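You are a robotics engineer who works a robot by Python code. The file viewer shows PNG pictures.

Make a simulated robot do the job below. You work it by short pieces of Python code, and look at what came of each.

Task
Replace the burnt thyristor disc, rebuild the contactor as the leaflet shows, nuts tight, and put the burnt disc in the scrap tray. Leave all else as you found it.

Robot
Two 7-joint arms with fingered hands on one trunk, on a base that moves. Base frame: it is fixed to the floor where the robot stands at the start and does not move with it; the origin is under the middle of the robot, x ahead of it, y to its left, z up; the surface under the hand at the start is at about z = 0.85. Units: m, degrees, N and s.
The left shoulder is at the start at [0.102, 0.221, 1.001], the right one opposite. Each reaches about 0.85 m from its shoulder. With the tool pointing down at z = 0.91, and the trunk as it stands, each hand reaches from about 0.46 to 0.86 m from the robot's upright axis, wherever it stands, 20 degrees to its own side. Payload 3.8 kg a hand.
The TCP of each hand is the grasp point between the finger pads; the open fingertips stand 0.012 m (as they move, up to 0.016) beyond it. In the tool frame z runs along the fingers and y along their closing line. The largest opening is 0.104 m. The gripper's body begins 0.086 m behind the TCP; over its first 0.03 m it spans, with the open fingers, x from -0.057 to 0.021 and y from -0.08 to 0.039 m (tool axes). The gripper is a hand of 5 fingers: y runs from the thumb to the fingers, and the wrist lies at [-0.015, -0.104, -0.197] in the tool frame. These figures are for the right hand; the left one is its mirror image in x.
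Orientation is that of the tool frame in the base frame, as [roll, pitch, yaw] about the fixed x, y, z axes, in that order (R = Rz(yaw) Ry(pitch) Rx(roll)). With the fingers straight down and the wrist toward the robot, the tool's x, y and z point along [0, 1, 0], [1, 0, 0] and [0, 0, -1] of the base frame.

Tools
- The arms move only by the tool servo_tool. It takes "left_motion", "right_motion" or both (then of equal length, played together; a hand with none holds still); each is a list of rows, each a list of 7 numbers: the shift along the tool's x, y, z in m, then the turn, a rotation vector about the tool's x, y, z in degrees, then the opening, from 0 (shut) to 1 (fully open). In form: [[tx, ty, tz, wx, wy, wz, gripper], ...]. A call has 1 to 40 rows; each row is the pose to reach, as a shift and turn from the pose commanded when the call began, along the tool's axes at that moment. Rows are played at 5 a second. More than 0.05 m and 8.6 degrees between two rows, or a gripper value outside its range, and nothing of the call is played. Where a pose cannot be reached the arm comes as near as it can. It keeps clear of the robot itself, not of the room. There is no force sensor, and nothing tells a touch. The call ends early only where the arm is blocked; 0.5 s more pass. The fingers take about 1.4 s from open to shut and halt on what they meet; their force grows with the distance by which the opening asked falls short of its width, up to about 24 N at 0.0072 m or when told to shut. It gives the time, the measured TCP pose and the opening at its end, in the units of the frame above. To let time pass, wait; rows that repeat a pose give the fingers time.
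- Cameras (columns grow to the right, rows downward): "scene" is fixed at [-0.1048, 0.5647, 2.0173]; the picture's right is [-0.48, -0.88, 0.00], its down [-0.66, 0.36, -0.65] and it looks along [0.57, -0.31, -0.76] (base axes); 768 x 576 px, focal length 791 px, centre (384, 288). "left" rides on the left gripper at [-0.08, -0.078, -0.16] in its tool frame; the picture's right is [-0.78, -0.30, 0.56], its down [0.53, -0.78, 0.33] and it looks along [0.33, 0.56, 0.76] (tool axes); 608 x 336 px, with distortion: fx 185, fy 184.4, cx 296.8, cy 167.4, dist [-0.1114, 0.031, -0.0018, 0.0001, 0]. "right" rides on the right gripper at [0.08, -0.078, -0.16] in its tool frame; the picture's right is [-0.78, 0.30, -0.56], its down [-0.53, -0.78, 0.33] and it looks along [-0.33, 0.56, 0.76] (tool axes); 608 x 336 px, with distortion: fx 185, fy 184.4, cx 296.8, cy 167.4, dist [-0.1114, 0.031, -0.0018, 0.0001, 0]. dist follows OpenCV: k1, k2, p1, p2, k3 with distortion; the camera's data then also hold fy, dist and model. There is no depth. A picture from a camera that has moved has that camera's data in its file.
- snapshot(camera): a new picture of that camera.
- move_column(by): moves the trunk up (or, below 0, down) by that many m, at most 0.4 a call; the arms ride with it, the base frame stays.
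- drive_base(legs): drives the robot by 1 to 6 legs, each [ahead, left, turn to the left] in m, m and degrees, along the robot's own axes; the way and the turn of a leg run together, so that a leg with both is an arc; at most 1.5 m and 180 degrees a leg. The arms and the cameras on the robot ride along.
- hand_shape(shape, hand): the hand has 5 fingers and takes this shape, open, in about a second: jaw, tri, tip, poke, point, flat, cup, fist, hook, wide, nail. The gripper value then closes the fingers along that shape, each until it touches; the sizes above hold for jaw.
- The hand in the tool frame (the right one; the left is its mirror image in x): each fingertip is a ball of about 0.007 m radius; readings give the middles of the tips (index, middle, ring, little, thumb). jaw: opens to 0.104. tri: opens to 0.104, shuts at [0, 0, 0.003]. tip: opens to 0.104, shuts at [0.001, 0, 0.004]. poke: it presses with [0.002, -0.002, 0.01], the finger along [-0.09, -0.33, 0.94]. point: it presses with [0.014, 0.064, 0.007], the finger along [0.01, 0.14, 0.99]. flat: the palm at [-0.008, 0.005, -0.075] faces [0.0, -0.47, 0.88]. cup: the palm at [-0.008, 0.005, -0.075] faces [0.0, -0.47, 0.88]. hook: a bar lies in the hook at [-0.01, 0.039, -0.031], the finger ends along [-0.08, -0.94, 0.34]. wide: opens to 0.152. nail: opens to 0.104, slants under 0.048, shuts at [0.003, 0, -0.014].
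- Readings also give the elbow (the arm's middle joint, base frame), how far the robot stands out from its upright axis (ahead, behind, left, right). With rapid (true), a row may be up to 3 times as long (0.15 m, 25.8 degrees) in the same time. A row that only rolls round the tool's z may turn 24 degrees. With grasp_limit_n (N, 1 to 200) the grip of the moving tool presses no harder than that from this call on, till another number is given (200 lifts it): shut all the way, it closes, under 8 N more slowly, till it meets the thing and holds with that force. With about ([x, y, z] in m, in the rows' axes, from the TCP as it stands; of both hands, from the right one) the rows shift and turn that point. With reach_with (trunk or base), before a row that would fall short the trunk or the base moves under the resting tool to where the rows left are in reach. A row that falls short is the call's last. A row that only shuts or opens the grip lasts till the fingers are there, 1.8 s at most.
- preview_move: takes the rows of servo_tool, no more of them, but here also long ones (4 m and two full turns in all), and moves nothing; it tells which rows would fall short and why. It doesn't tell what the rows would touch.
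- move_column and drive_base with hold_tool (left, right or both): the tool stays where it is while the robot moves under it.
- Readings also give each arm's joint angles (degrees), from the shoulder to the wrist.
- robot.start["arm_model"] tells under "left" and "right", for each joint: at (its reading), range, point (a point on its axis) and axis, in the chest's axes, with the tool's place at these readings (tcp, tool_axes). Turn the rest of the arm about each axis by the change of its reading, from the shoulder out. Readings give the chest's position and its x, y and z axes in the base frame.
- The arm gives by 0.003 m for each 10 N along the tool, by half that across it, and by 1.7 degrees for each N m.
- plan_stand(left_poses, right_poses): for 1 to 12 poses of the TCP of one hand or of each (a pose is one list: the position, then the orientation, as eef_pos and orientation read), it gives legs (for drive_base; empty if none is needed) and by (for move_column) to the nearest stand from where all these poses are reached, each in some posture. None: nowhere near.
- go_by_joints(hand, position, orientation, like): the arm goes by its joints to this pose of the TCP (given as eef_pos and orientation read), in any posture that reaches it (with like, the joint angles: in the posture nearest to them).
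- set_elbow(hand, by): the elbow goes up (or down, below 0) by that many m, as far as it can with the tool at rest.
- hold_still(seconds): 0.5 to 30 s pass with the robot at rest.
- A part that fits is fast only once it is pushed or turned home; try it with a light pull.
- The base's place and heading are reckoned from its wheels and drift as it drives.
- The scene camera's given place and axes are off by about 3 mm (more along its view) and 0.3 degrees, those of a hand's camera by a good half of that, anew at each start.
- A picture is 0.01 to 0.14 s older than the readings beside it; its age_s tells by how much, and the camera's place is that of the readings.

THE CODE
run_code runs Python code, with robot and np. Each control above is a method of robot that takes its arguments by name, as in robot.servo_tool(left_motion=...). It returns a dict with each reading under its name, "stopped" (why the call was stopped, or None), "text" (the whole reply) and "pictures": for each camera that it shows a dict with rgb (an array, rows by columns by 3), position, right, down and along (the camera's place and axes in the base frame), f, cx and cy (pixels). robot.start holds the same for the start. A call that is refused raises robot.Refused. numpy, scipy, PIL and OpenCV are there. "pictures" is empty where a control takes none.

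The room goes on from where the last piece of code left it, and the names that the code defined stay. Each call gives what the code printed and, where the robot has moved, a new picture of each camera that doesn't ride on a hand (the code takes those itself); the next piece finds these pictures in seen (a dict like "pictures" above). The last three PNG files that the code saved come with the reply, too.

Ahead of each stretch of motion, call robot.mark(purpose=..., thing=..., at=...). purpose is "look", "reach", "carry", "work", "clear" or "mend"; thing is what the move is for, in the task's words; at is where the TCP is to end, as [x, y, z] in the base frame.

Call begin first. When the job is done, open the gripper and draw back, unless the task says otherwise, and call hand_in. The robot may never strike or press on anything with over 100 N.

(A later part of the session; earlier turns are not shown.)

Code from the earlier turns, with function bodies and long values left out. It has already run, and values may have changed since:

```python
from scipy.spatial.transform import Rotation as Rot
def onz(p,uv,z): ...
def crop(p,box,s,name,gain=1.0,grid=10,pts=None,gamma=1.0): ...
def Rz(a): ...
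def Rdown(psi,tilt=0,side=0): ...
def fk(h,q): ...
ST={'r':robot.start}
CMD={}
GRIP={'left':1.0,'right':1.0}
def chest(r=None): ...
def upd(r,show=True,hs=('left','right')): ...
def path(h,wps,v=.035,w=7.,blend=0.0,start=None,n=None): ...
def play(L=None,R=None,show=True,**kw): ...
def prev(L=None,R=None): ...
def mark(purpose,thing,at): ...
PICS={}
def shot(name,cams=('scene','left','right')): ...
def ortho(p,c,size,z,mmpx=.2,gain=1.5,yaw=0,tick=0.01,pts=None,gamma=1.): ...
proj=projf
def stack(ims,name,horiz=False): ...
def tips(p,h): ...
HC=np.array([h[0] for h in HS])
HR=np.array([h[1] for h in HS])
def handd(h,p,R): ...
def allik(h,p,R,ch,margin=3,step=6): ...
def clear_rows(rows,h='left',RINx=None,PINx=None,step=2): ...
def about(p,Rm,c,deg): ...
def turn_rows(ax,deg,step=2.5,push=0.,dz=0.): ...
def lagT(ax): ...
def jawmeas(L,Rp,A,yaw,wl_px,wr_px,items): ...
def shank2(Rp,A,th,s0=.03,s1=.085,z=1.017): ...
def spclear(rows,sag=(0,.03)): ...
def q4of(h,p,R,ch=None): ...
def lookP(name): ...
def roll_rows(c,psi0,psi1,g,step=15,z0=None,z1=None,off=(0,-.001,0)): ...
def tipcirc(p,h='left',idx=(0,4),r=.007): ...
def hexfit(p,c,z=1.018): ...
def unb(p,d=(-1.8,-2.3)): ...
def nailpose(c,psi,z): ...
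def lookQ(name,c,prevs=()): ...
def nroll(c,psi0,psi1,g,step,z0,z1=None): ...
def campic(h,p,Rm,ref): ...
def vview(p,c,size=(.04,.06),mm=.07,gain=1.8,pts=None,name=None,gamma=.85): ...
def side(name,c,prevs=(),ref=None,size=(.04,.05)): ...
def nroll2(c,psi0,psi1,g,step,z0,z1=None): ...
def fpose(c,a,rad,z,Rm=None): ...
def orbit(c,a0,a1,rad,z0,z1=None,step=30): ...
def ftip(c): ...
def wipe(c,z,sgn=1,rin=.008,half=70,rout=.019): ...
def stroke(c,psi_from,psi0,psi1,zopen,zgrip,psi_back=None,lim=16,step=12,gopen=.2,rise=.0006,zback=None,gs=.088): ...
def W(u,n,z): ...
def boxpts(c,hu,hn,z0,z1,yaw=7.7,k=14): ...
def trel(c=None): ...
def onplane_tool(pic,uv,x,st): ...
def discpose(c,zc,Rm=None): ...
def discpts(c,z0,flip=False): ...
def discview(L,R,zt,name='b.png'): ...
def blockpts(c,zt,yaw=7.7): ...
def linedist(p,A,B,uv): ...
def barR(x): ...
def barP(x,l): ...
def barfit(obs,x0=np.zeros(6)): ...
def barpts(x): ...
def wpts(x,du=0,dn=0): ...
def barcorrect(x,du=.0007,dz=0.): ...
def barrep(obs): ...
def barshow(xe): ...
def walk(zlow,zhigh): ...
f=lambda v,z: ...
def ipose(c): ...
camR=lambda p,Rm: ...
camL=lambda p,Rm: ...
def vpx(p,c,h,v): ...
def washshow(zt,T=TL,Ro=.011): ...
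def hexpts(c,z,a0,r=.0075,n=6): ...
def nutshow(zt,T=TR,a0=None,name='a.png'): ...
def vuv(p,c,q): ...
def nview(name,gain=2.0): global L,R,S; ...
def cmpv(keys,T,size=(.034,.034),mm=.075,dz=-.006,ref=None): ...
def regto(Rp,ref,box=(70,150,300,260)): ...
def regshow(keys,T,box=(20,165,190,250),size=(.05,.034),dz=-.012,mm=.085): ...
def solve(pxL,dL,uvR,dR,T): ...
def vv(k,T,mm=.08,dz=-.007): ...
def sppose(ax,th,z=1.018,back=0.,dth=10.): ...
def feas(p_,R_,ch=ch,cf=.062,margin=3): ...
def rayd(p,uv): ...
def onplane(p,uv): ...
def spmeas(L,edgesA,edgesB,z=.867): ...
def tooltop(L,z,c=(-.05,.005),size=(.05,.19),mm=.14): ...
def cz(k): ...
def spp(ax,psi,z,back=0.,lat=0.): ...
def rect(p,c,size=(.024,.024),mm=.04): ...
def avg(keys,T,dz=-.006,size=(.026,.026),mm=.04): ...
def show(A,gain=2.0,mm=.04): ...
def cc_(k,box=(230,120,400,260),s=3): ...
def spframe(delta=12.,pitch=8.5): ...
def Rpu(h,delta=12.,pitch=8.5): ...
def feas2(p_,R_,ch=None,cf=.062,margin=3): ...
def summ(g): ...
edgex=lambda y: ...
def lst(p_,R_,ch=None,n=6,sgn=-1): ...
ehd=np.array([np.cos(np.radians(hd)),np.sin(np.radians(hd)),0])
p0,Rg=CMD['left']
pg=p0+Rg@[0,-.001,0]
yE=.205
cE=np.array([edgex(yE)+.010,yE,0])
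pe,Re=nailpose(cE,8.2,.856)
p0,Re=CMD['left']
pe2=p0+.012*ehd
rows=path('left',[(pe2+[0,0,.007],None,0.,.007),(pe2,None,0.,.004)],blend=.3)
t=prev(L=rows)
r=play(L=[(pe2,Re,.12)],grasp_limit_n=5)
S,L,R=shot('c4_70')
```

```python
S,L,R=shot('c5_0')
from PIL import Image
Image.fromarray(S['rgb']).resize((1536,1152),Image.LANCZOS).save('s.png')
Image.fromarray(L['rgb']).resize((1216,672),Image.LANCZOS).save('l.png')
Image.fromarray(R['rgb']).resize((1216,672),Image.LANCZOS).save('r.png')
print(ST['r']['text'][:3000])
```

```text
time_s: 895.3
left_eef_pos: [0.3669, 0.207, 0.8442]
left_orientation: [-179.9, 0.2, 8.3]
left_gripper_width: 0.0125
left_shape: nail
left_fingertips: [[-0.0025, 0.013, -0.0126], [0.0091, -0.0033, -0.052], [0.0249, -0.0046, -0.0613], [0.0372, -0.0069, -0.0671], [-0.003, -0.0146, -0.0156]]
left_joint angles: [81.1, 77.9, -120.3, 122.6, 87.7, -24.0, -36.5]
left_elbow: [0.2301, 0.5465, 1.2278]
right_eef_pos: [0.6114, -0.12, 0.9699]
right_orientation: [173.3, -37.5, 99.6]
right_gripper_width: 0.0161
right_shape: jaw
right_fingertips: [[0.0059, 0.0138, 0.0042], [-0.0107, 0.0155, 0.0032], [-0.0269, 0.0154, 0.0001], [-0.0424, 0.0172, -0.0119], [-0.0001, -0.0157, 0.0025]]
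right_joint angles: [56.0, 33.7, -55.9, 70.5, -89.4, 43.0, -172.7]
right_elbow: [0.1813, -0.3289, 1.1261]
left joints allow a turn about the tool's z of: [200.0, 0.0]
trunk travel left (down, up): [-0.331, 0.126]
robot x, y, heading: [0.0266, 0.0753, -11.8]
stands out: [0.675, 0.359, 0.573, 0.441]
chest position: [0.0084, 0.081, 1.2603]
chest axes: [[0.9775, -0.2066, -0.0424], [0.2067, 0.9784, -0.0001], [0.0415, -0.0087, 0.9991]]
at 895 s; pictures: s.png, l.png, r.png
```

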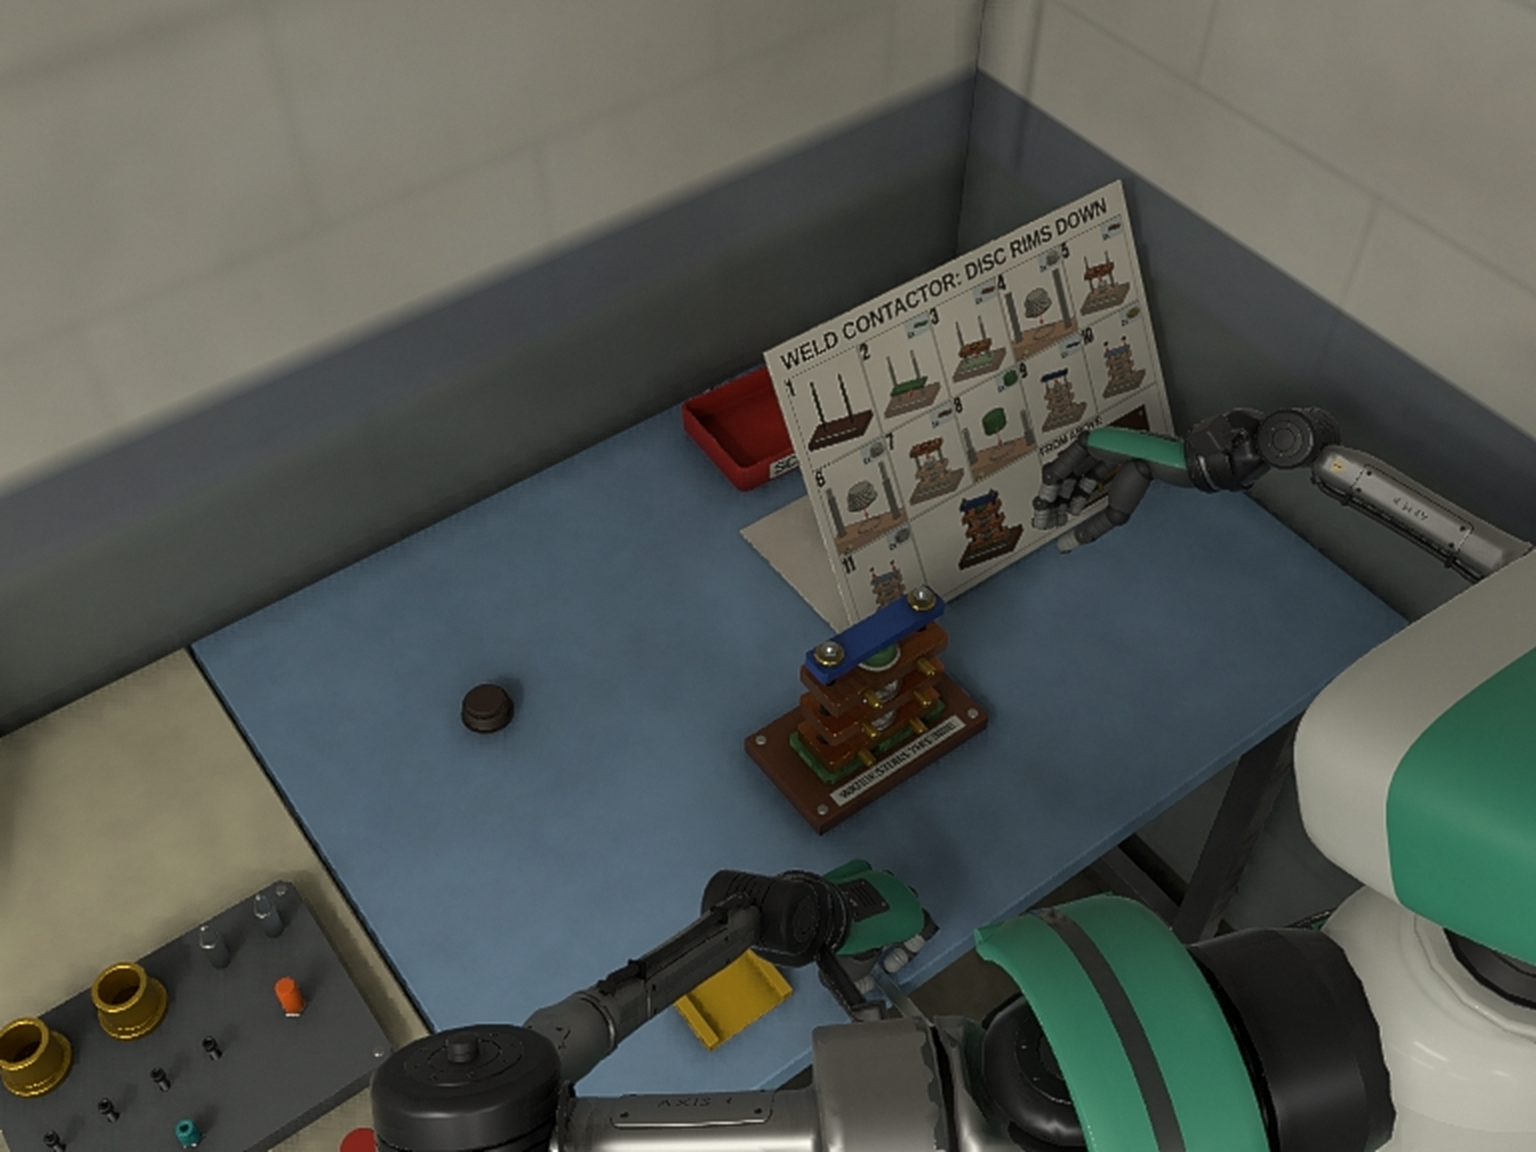

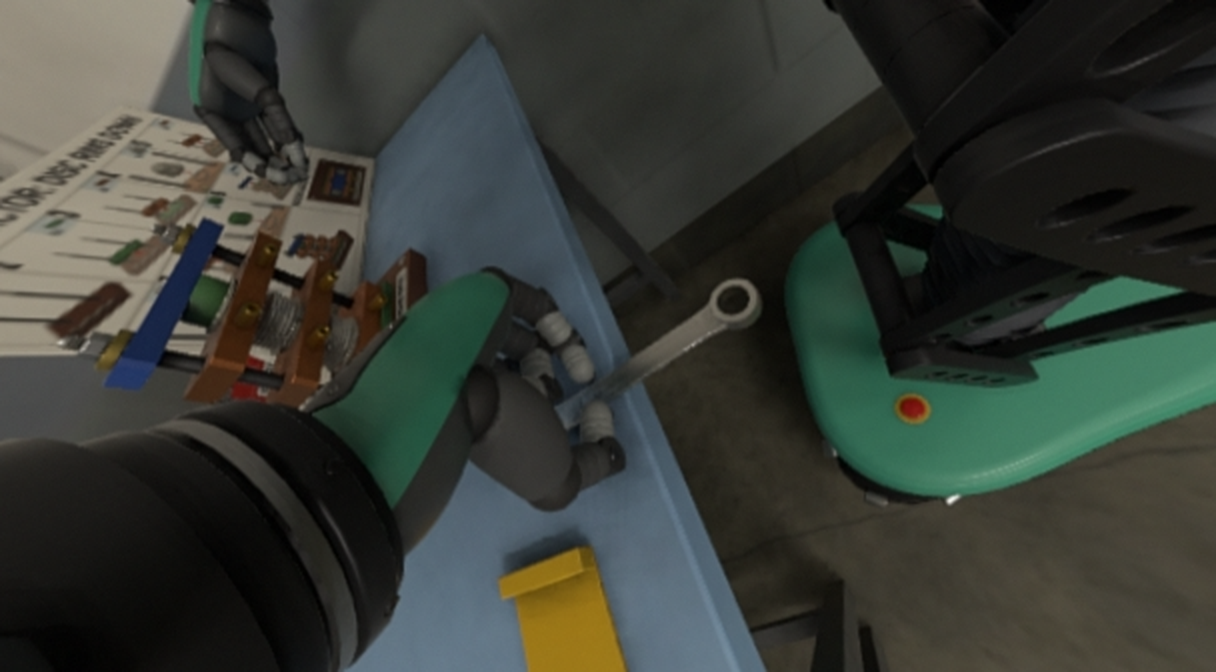

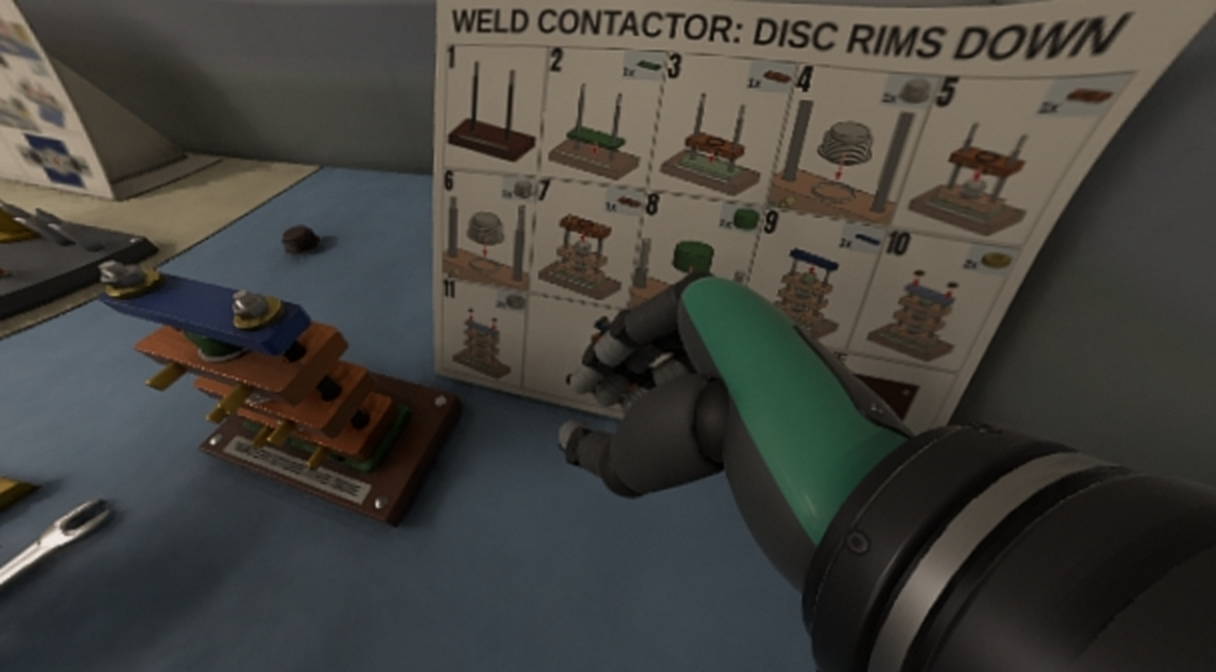

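```python
p,Rm=CMD['left']
mark('clear','spanner',p+[0,0,.05])
play(L=[(p,Rm,.16),(p,Rm,.19),(p,Rm,.19)])
S,L,R=shot('c5_1')
a=crop(PICS['c5_0','l'],(240,110,420,250),5,None,gain=1.6); b=crop(L,(240,110,420,250),5,None,gain=1.6)
c=crop(PICS['c5_0','r'],(0,220,90,320),5,None,gain=1.6); d=crop(R,(0,220,90,320),5,None,gain=1.6)
stack([a,b],'a.png',True); stack([c,d],'b.png',True)
```

```text
left t=896.3 p=[0.3668 0.2069 0.8442] o=[-179.9    0.2    8.1] w=0.0191 q=[81, 78, -120, 123, 88, -24, -36] | err mm [-2.3  0.9  0.5] deg [ 0.1  0.2 -0.1]
at 896 s; pictures: scene, a.png, b.png
```

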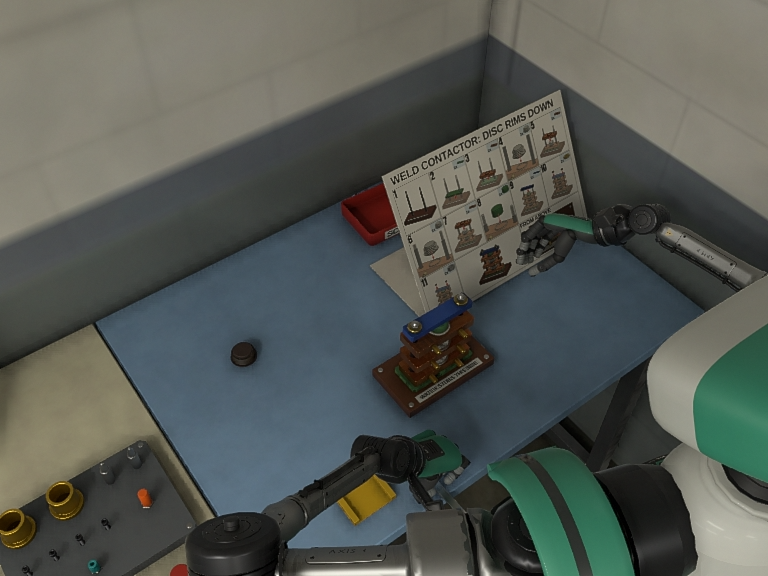

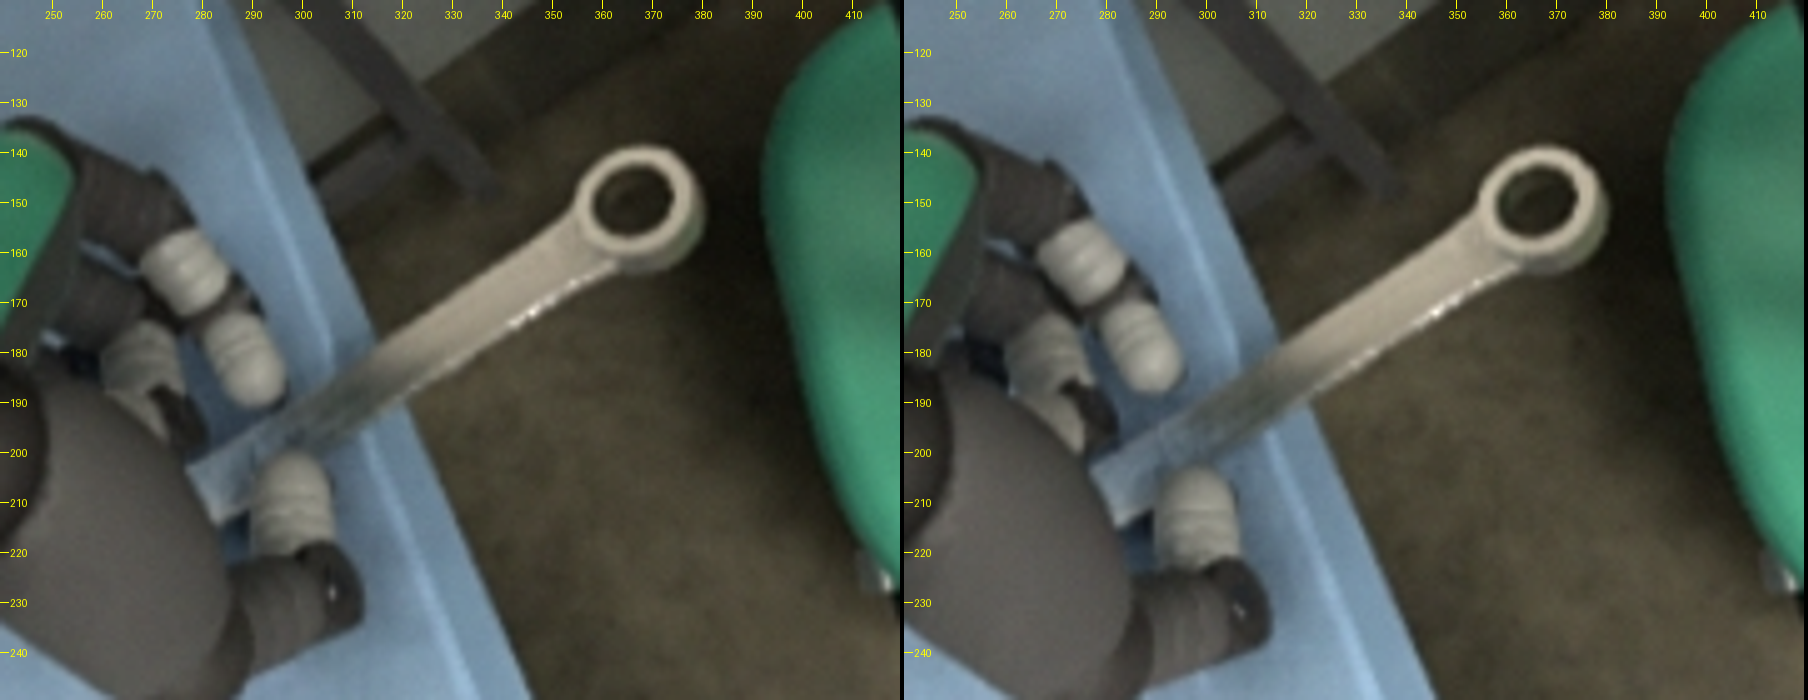

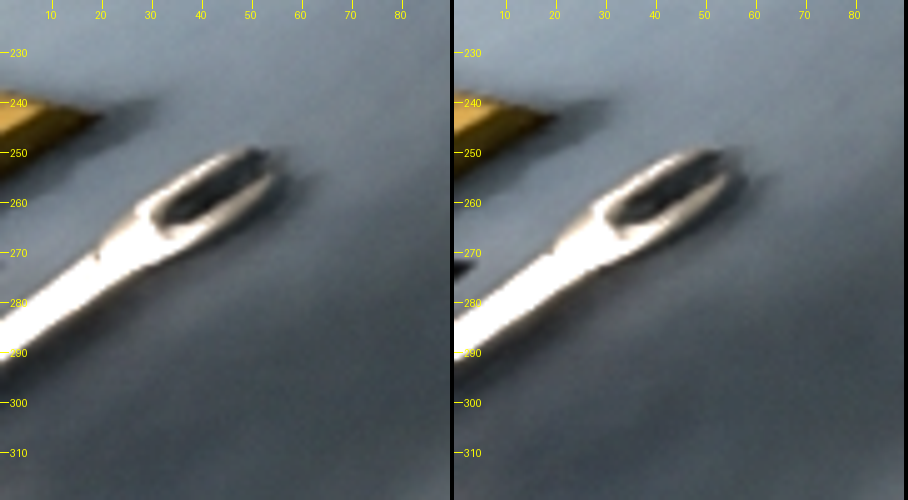

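```python
for nm in ('c5_0','c5_1'):
    Lp=unb(PICS[nm,'l'])
    print(nm,onz(Lp,[[366.5,149.5]],.857), onz(Lp,[[307.5,180],[296,152],[327,235]],.8514))
ims=[ortho(unb(L),(.33,.2),(.14,.08),.856,mmpx=.16,gain=1.6,yaw=8)]
stack(ims,'a.png',True)
print(HC,HR)
pc=np.array([.315,.199,.8535]); Rc=Rpu(8)
print(Rc); lst(pc,Rc,n=10); print(); lst(pc,Rc,n=10,sgn=1)
```

```text
c5_0 [0.2847 0.1935 0.857 ] [[0.3478 0.1933 0.8514]
 [0.3533 0.1557 0.8514]
 [0.3422 0.249  0.8514]]
c5_1 [0.2846 0.1935 0.857 ] [[0.3477 0.1933 0.8514]
 [0.3531 0.1557 0.8514]
 [0.3421 0.249  0.8514]]
[[-0.006  0.009  0.003]
 [ 0.011  0.007  0.004]
 [ 0.028  0.005  0.   ]
 [ 0.043  0.006 -0.012]
 [ 0.    -0.006  0.001]
 [ 0.    -0.025 -0.03 ]
 [ 0.    -0.04  -0.07 ]
 [ 0.018  0.    -0.1  ]
 [ 0.018 -0.045 -0.13 ]
 [ 0.015 -0.075 -0.16 ]
 [ 0.015 -0.104 -0.197]
 [-0.08  -0.078 -0.16 ]
 [-0.008  0.018 -0.018]
 [-0.008  0.03  -0.04 ]
 [-0.008  0.032 -0.078]
 [ 0.011  0.018 -0.018]
 [ 0.011  0.03  -0.04 ]
 [ 0.011  0.032 -0.078]
 [ 0.029  0.018 -0.018]
 [ 0.029  0.03  -0.04 ]
 [ 0.029  0.032 -0.078]
 [ 0.046  0.018 -0.018]
 [ 0.046  0.03  -0.04 ]
 [ 0.046  0.032 -0.078]] [0.008 0.008 0.008 0.008 0.008 0.011 0.018 0.04  0.042 0.042 0.06  0.028 0.009 0.011 0.012 0.009 0.011 0.012 0.009 0.011 0.012 0.009 0.011 0.012]
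[[-0.9294  0.1389  0.342 ]
 [-0.3383  0.0506 -0.9397]
 [-0.1478 -0.989   0.    ]]
     [-37, -17, 29, 125, 60, -82, 76] [-0.08  0.25  1.02]
     [-42, -8, 24, 125, 66, -74, 81] [-0.09  0.3   1.03]
     [-46, 3, 19, 125, 71, -64, 85] [-0.1   0.35  1.04]
     [-49, 13, 15, 125, 76, -54, 88] [-0.09  0.4   1.06]
     [-52, 24, 11, 125, 80, -45, 91] [-0.07  0.45  1.08]
     [-54, 35, 8, 125, 85, -35, 93] [-0.05  0.49  1.1 ]
     [-56, 46, 4, 125, 91, -25, 94] [-0.01  0.53  1.13]
     [-56, 57, 0, 125, 101, -15, 90] [0.03 0.55 1.15]
     [-55, 69, -5, 125, 135, -5, 63] [0.07 0.57 1.18]
     [-39, 83, -27, 125, -108, -11, -46] [0.14 0.57 1.2 ]
     [42, 86, -111, 125, -98, -17, -52] [0.17 0.57 1.22]
     [42, 86, -111, 125, -98, -17, -52] [0.17 0.57 1.22]

     [-37, -17, 29, 125, -120, 82, -104] [-0.08  0.25  1.02]
     [-42, -8, 24, 125, -114, 74, -99] [-0.09  0.3   1.03]
     [-46, 3, 19, 125, -109, 64, -95] [-0.1   0.35  1.04]
     [-49, 13, 15, 125, -104, 54, -92] [-0.09  0.4   1.06]
     [-52, 24, 11, 125, -100, 45, -89] [-0.07  0.45  1.08]
     [-54, 35, 8, 125, -95, 35, -87] [-0.05  0.49  1.1 ]
     [-56, 46, 4, 125, -89, 25, -86] [-0.01  0.53  1.13]
     [-56, 57, 0, 125, -79, 15, -90] [0.03 0.55 1.15]
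     [-55, 69, -5, 125, -45, 5, -117] [0.07 0.57 1.18]
     [-48, 79, -17, 125, 61, 8, 143] [0.12 0.57 1.2 ]
     [-15, 86, -53, 125, 78, 14, 130] [0.16 0.57 1.21]
     [42, 86, -111, 125, 82, 17, 128] [0.17 0.57 1.22]
at 896 s; pictures: a.png
```

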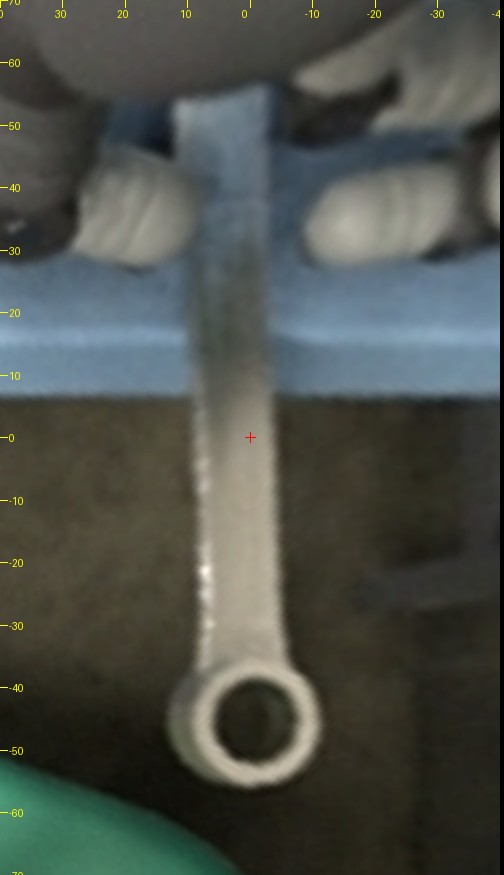

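```python
print(onz(R,[[43,258]],.8574), onz(unb(S,(-.5,-.9)),[[430,495]],.855))
def fkw(q,ch=None,h='left'):
    cp,cR=ch or chest(); x,R0,P,A=fk(h,q); return cR@x+cp,cR@R0,np.array(P)@cR.T+cp
def near(p_,R_,like,ch=None):
    g=allik('left',p_,R_,ch or chest(),step=2); return min(g,key=lambda a:np.abs(a[0]-like).sum())
q0=np.array(ST['r']['left_joint angles'])
pa=np.array([.34,.235,.95]); Ra=Rdown(8.2)
qa=near(pa,Ra,q0)[0]; print(qa.round())
Rc=Rpu(10)
pb=np.array([.285,.275,.93]); qb=near(pb,Rc,[-54,35,8,125,85,-35,93])[0]; print(qb.round())
for s in np.linspace(0,1,11):
    q_=qa+(qb-qa)*s; P_,R_,J=fkw(q_); print(q_.round().astype(int),P_.round(3),'z',R_[:,2].round(2),'cam',(P_+R_@[-.08,-.078,-.16]).round(2),'elb',J[3].round(2),int(handd('left',P_,R_)*1e3))
```

```text
[0.4327 0.2152 0.8574] [0.3573 0.2272 0.855 ]
[  88.   99. -110.  139.   95.  -42.  -40.]
[-63.  12.  35. 136.  91. -63.  86.]
[  88   99 -110  139   95  -42  -40] [0.34  0.235 0.95 ] z [ 0. -0. -1.] cam [0.25 0.3  1.11] elb [0.14 0.58 1.25] 88
[ 73  90 -96 138  95 -44 -28] [0.316 0.2   0.947] z [-0.16  0.01 -0.99] cam [0.25 0.26 1.12] elb [0.18 0.57 1.25] 84
[ 58  81 -81 138  95 -46 -15] [0.285 0.152 0.951] z [-0.32 -0.02 -0.95] cam [0.25 0.22 1.13] elb [0.21 0.55 1.22] 111
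[ 43  72 -67 138  94 -48  -3] [0.253 0.101 0.965] z [-0.49 -0.11 -0.87] cam [0.24 0.18 1.15] elb [0.23 0.54 1.18] 165
[ 28  64 -52 137  94 -50  10] [0.23  0.057 0.992] z [-0.64 -0.24 -0.73] cam [0.25 0.15 1.16] elb [0.22 0.52 1.13] 176
[ 13  55 -38 137  93 -53  23] [0.225 0.026 1.024] z [-0.75 -0.41 -0.52] cam [0.27 0.13 1.18] elb [0.19 0.5  1.08] 174
[ -3  46 -23 137  93 -55  35] [0.243 0.018 1.049] z [-0.75 -0.6  -0.27] cam [0.31 0.15 1.18] elb [0.14 0.49 1.05] 171
[-18  38  -9 136  93 -57  48] [0.276 0.037 1.052] z [-0.62 -0.78 -0.03] cam [0.34 0.18 1.16] elb [0.08 0.47 1.03] 148
[-33  29   6 136  92 -59  60] [0.308 0.087 1.028] z [-0.35 -0.93  0.14] cam [0.36 0.25 1.12] elb [0.   0.46 1.03] 125
[-48  20  20 136  92 -61  73] [0.317 0.168 0.98 ] z [ 0.01 -0.99  0.16] cam [0.35 0.34 1.06] elb [-0.07  0.44  1.06] 81
[-63  12  35 136  91 -63  86] [0.285 0.275 0.93 ] z [ 0.37 -0.93 -0.  ] cam [0.29 0.45 1.02] elb [-0.13  0.41  1.12] 156
at 896 s; pictures: none, as the robot has not moved
```

```python
p,Rm=CMD['left']
pa=np.array([.365,.235,.95])
rows=path('left',[(p+[0,0,.004],Rm,.28,.01),(p+[0,0,.03],Rm,.3,.02),(pa,Rm,.3)],v=.03,blend=.4)
t=prev(L=rows); print(t[:200]); assert t.startswith('every')
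mark('clear','spanner',pa)
play(L=rows)
S,L,R=shot('c5_2')
Image.fromarray(L['rgb']).resize((1216,672),Image.LANCZOS).save('l.png')
ortho(unb(L),(.36,.2),(.2,.1),.856,mmpx=.2,gain=1.6,yaw=10).save('a.png')
```

```text
every row is in reach
left fingertips at the last pose, as now bent (base frame): [[0.363, 0.218, 0.963], [0.372, 0.241, 0.997], [0.387, 0.246, 1.006], [0.398, 0.248, 1.012], [0.358, 0.253, 0.965]]
left t=897.9 p=[0.3648 0.2362 0.95  ] o=[-180.     0.1    8.1] w=0.0304 q=[89, 95, -110, 134, 99, -43, -42] | err mm [-0.2  1.2 -0. ] deg [-0.   0.1 -0.1]
at 898 s; pictures: scene, l.png, a.png
```

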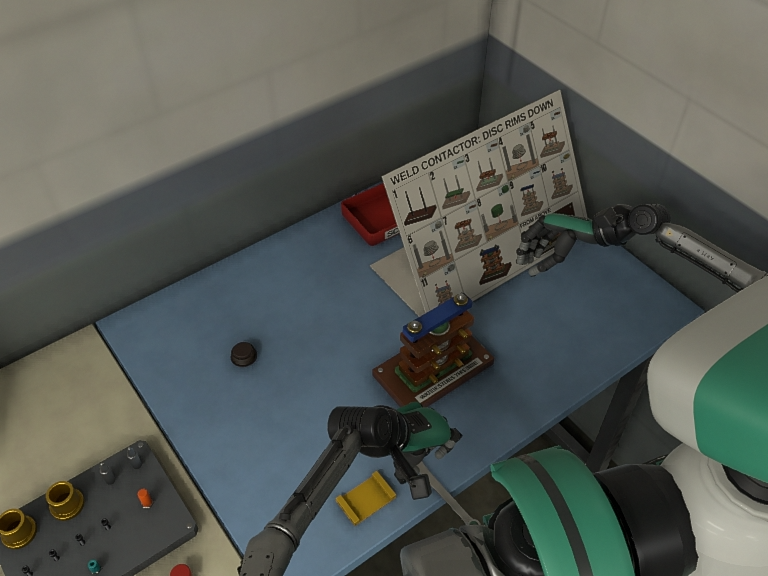

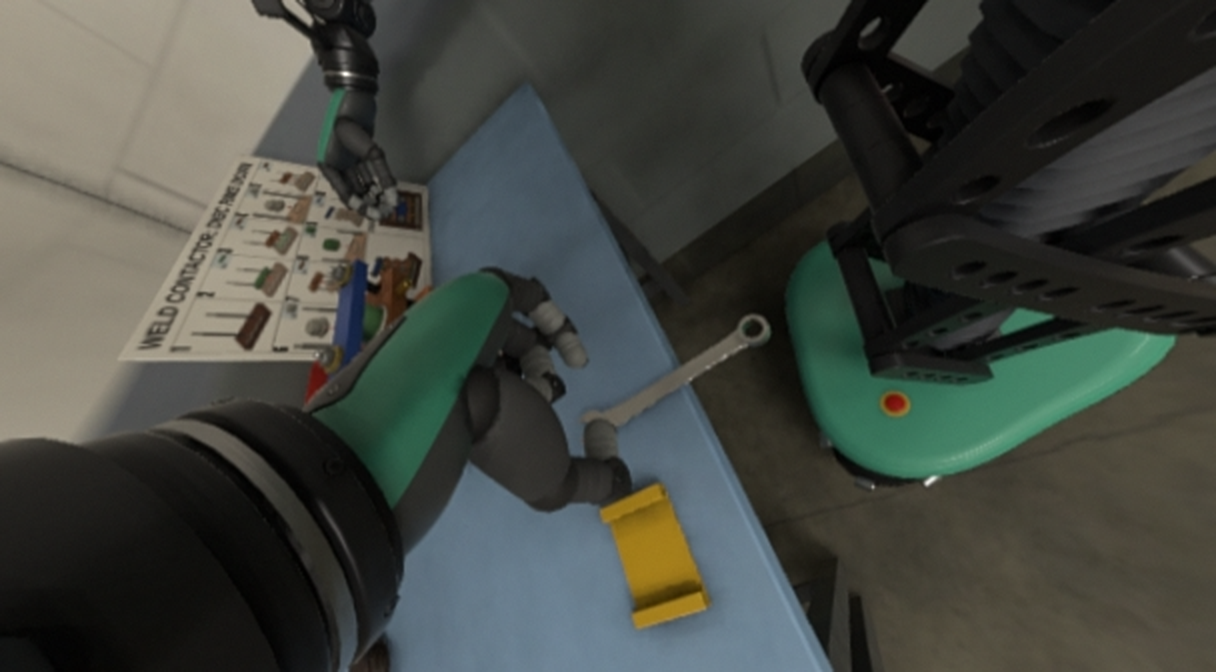

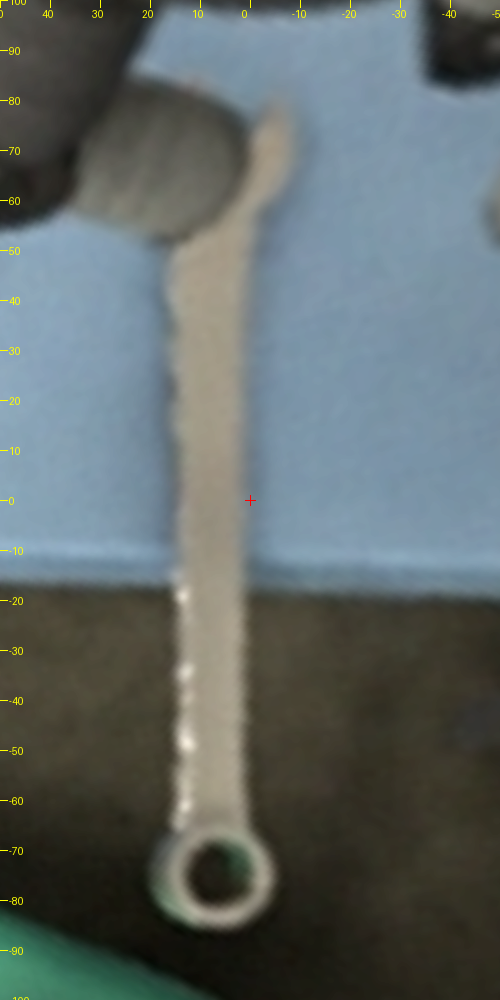

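```python
RING=np.array([.2848,.1933,.853]); HS=10.2; Rc=Rpu(HS)
pb=np.array([.30,.27,.94]); qb=near(pb,Rc,[-54,35,8,125,85,-35,93])[0]; print(qb.round())
eul=Rot.from_matrix(Rc).as_euler('xyz',degrees=True); print(eul)
mark('reach','spanner',pb)
try:
    r=robot.go_by_joints(hand='left',position=pb.tolist(),orientation=eul.tolist(),like=qb.tolist())
    upd(r,True,('left',)); CMD['left']=(pb,Rc); print(r['text'][:300])
except robot.Refused as e: print('REF',e)
```

```text
[-62.  15.  35. 137.  91. -61.  90.]
[ -90.     8.5 -157.8]
left t=903.2 p=[0.2993 0.2711 0.939 ] o=[ -90.     8.5 -157.5] w=0.0304 q=[-62, 14, 35, 137, 91, -61, 90] | err mm [-65.7  36.1 -11. ] deg [  41.8 -117.2 -124.3]
time_s: 903.2
left_eef_pos: [0.2993, 0.2711, 0.939]
left_orientation: [-90.0, 8.5, -157.5]
left_gripper_width: 0.0304
left_shape: nail
left_fingertips: [[-0.0027, 0.0233, -0.0128], [0.0079, -0.0045, -0.0462], [0.0249, -0.0071, -0.0555], [0.0358, -0.0082, -0.0625], [-0.0025, -0.0236, -0.0147]]
left_j
at 903 s; pictures: scene
```

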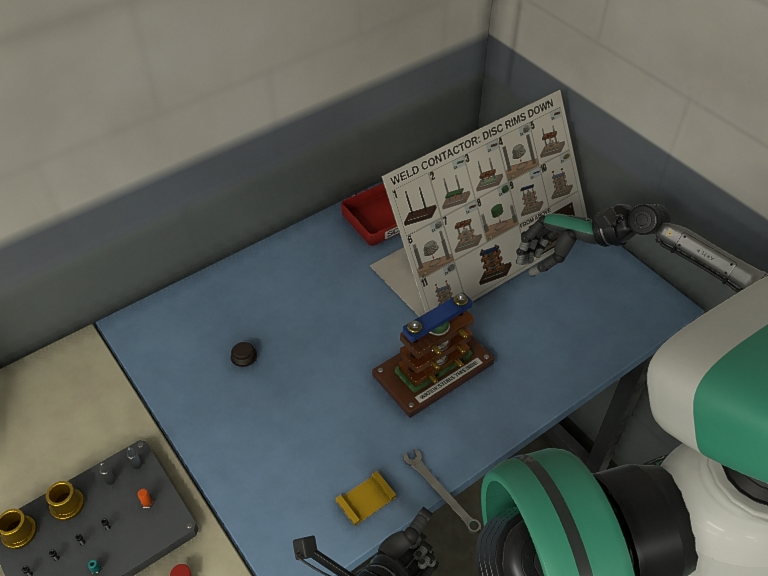

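```python
r=robot.hand_shape(shape='jaw',hand='left'); GRIP['left']=1.0; upd(r,True,('left',))
hd=Rz(HS)@[1,0,0]
pc=RING+.033*hd-.003*Rc[:,2]; pc[2]=.853; print(pc)
pre=pc-.032*Rc[:,2]
rows=path('left',[(pc-.05*Rc[:,2]+[0,0,.012],Rc,.45),(pre,Rc,.4,.015)],v=.025,blend=.5)
t=prev(L=rows); print(t[:300]); assert t.startswith('every')
mark('reach','spanner',pc)
play(L=rows)
S,L,R=shot('c5_3')
Image.fromarray(L['rgb']).resize((1216,672),Image.LANCZOS).save('l.png')
crop(S,(380,430,520,570),7,'a.png',gain=1.6)
print(tips(L,'left'))
```

```text
left t=904.1 p=[0.3008 0.2695 0.9394] o=[ -89.9    8.7 -157.7] w=0.0935 q=[-62, 15, 34, 137, 91, -61, 90] | err mm [ 0.8 -0.5 -0.6] deg [-0.  -0.2  0.1]
[0.3161 0.2019 0.853 ]
every row is in reach
left fingertips at the last pose, as now bent (base frame): [[0.318, 0.234, 0.797], [0.303, 0.227, 0.799], [0.286, 0.222, 0.797], [0.265, 0.232, 0.799], [0.298, 0.227, 0.91]]
left t=905.8 p=[0.3058 0.2305 0.853 ] o=[ -89.9    8.6 -157.5] w=0.0442 q=[-53, 12, 20, 124, 81, -56, 84] | err mm [ 1.7 -1.   0. ] deg [-0.1 -0.1  0.3]
[[0.3171 0.231  0.8263]
 [0.3008 0.2243 0.8214]
 [0.285  0.2219 0.8204]
 [0.2659 0.2272 0.8169]
 [0.3018 0.2261 0.8824]]
at 906 s; pictures: scene, l.png, a.png
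```

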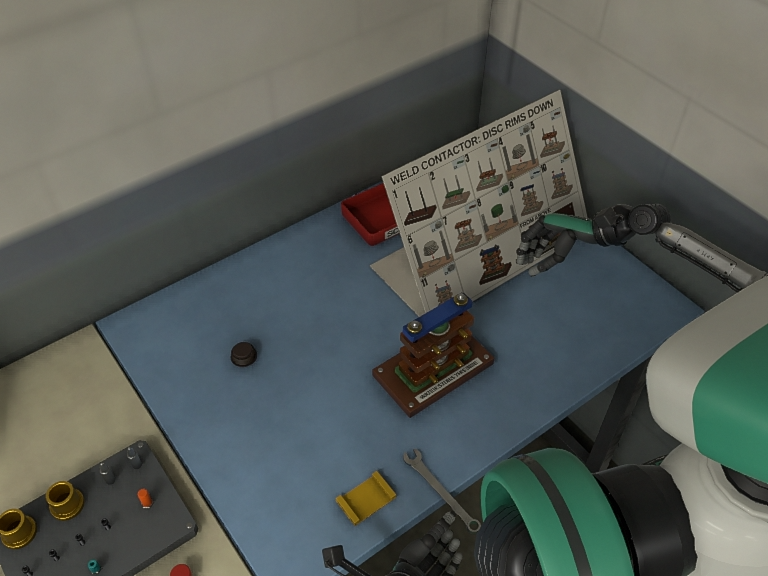

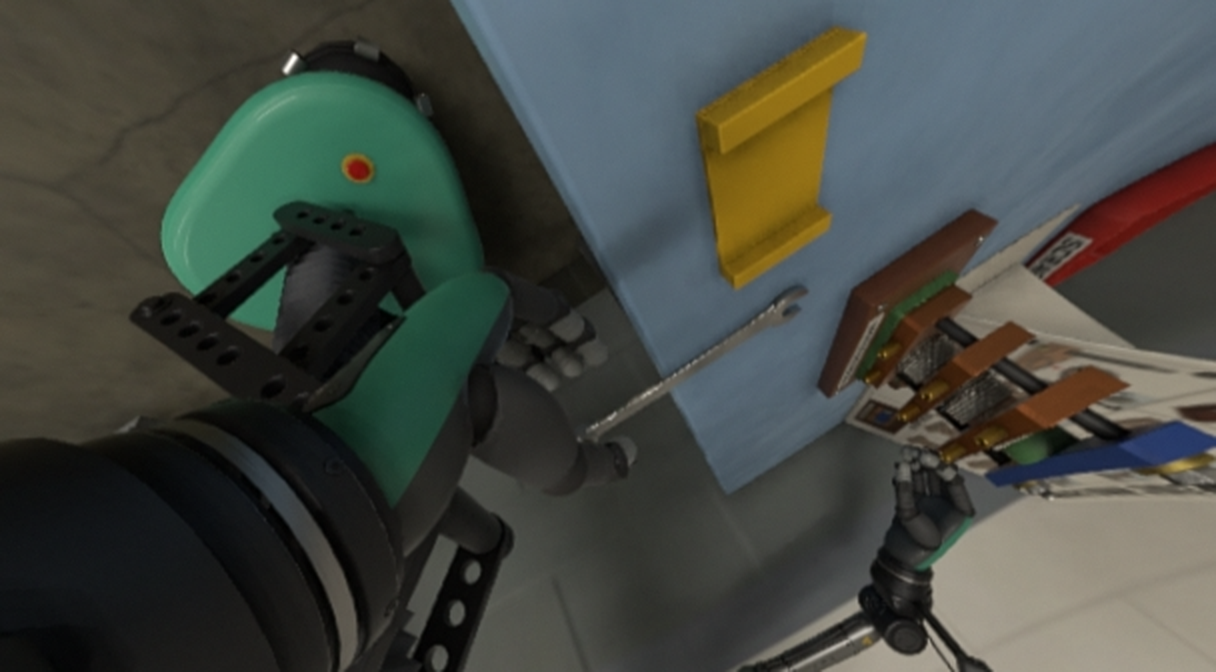

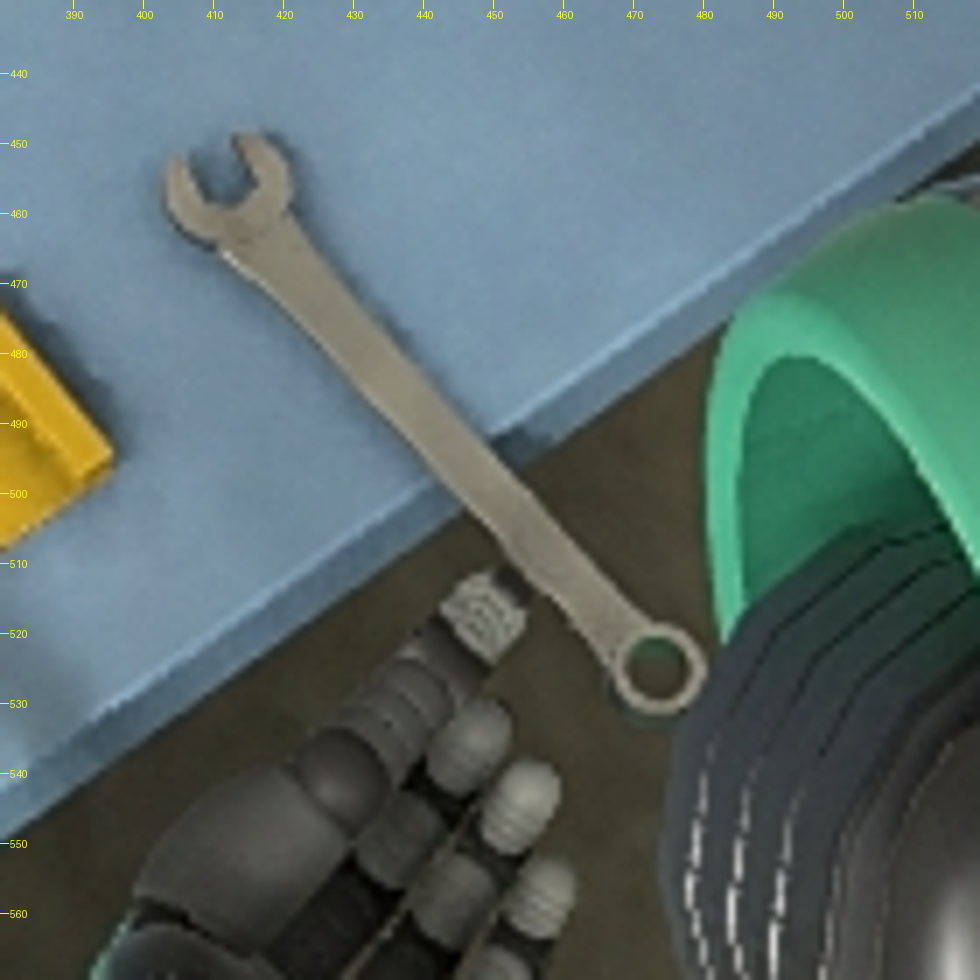

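```python
Su=unb(S,(-.5,-.9)); Lu=unb(L)
axp=np.array([RING+hd*s+[0,0,.0014*s/.151] for s in np.arange(0,.1511,.01)])
crop(S,(380,430,520,570),7,'a.png',gain=1.6,pts=proj(Su,np.vstack([axp,tips(S,'left')])))
crop(L,(240,130,420,260),7,'b.png',gain=1.6,pts=proj(Lu,np.vstack([axp,tips(L,'left')])))
print(onz(Su,[[473.5,524.5],[411.5,455.5]],.857))
```

```text
[[0.2824 0.1943 0.857 ]
 [0.4308 0.2185 0.857 ]]
at 906 s; pictures: a.png, b.png
```

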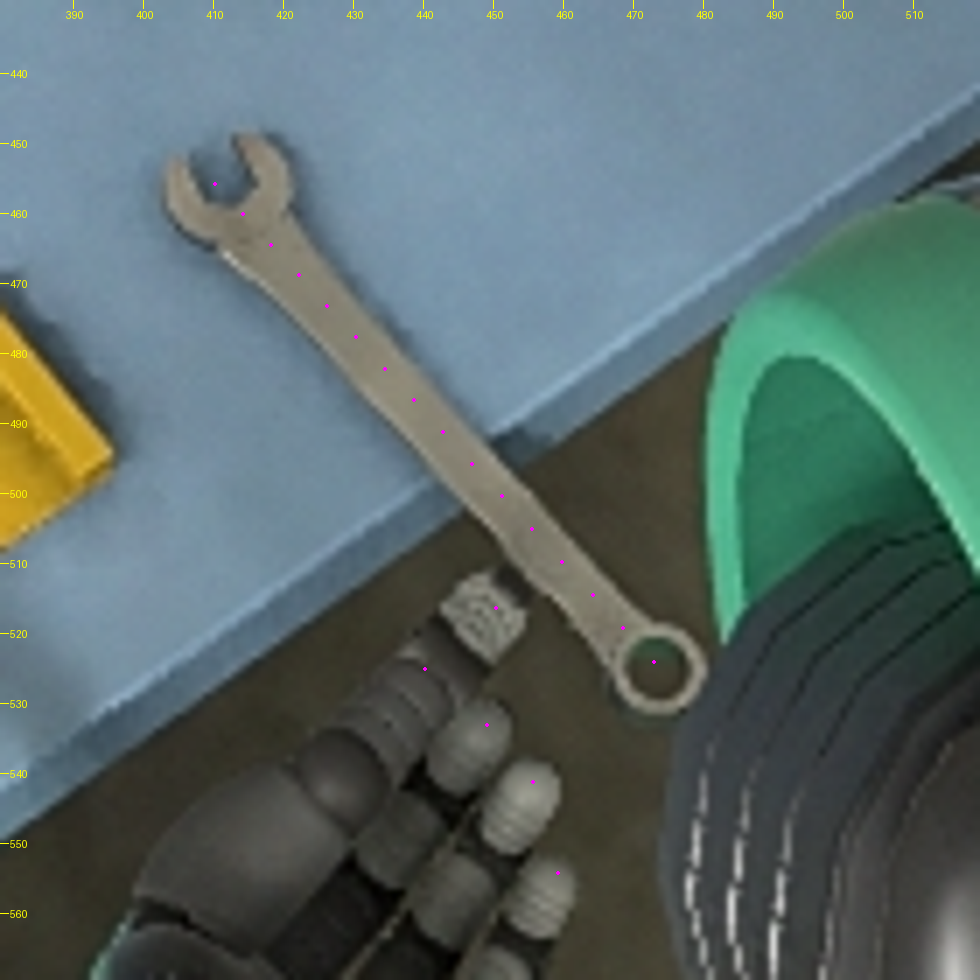

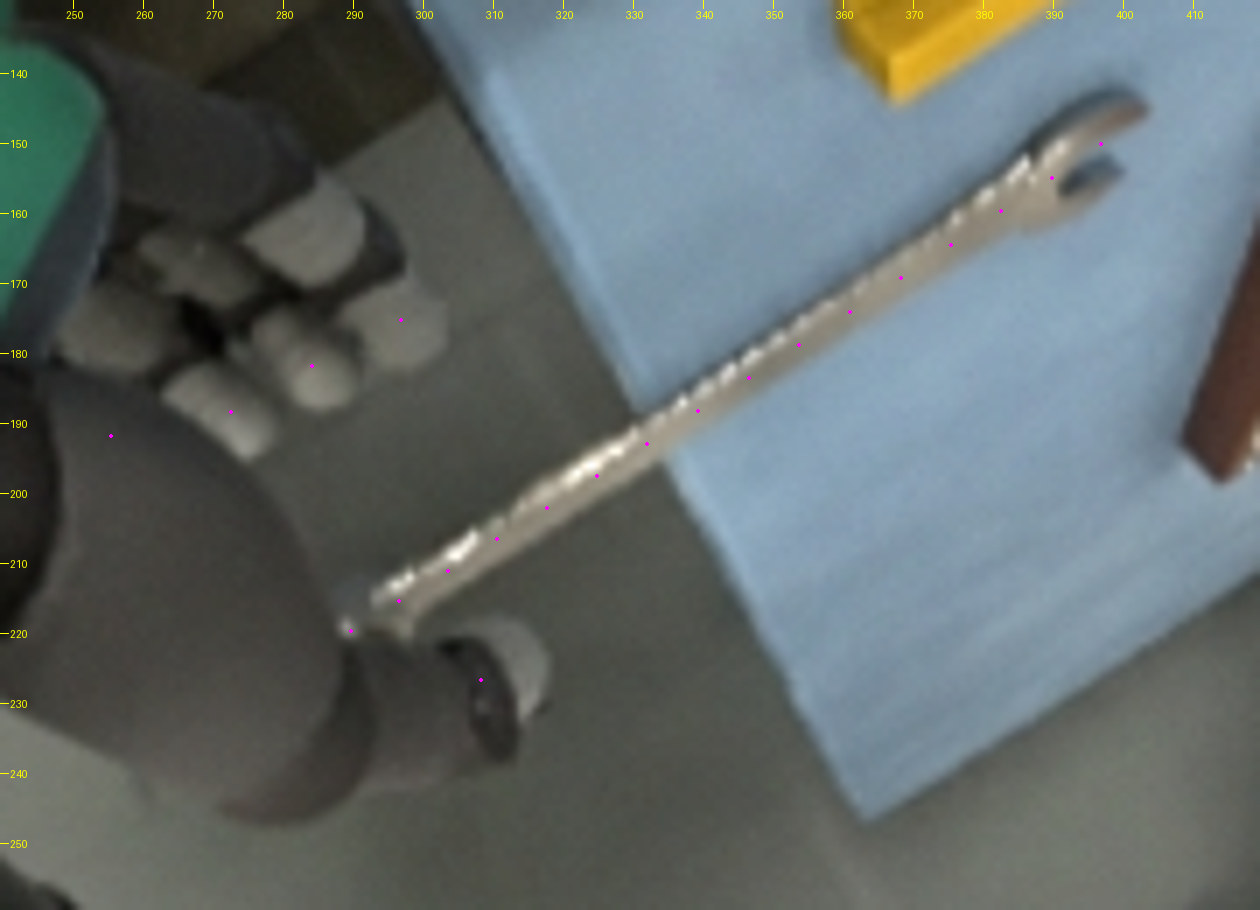

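```python
pc=RING+.034*hd-.001*Rc[:,2]; pc[2]=.853; print(pc)
rows=path('left',[(pc,Rc,.2)],v=.01)
t=prev(L=rows); print(t[:300]); assert t.startswith('every')
play(L=rows,grasp_limit_n=200)
S,L,R=shot('c5_4'); Su=unb(S,(-.5,-.9)); Lu=unb(L)
crop(S,(380,430,520,570),7,'a.png',gain=1.6,pts=proj(Su,np.vstack([axp,tips(S,'left')])))
crop(L,(240,110,420,240),7,'b.png',gain=1.6,pts=proj(Lu,np.vstack([axp,tips(L,'left')])))
T=tips(L,'left'); print(((T-RING)@Rz(HS)*1e3).round(1))
```

```text
[0.3179 0.2002 0.853 ]
every row is in reach
left fingertips at the last pose, as now bent (base frame): [[0.329, 0.2, 0.826], [0.313, 0.194, 0.822], [0.297, 0.192, 0.82], [0.278, 0.197, 0.817], [0.315, 0.196, 0.883]]
left t=907.3 p=[0.3179 0.1999 0.8539] o=[ -89.9    8.6 -157.5] w=0.0233 q=[-50, 13, 15, 126, 75, -52, 89] | err mm [ 0.  -0.3  0.9] deg [-0.1 -0.1  0.3]
[[ 43.4  -1.5 -13.7]
 [ 26.4  -5.1 -20. ]
 [ 10.1  -4.5 -21.2]
 [ -6.7   3.7 -25.1]
 [ 32.5  -2.4  20.3]]
at 907 s; pictures: scene, a.png, b.png
```

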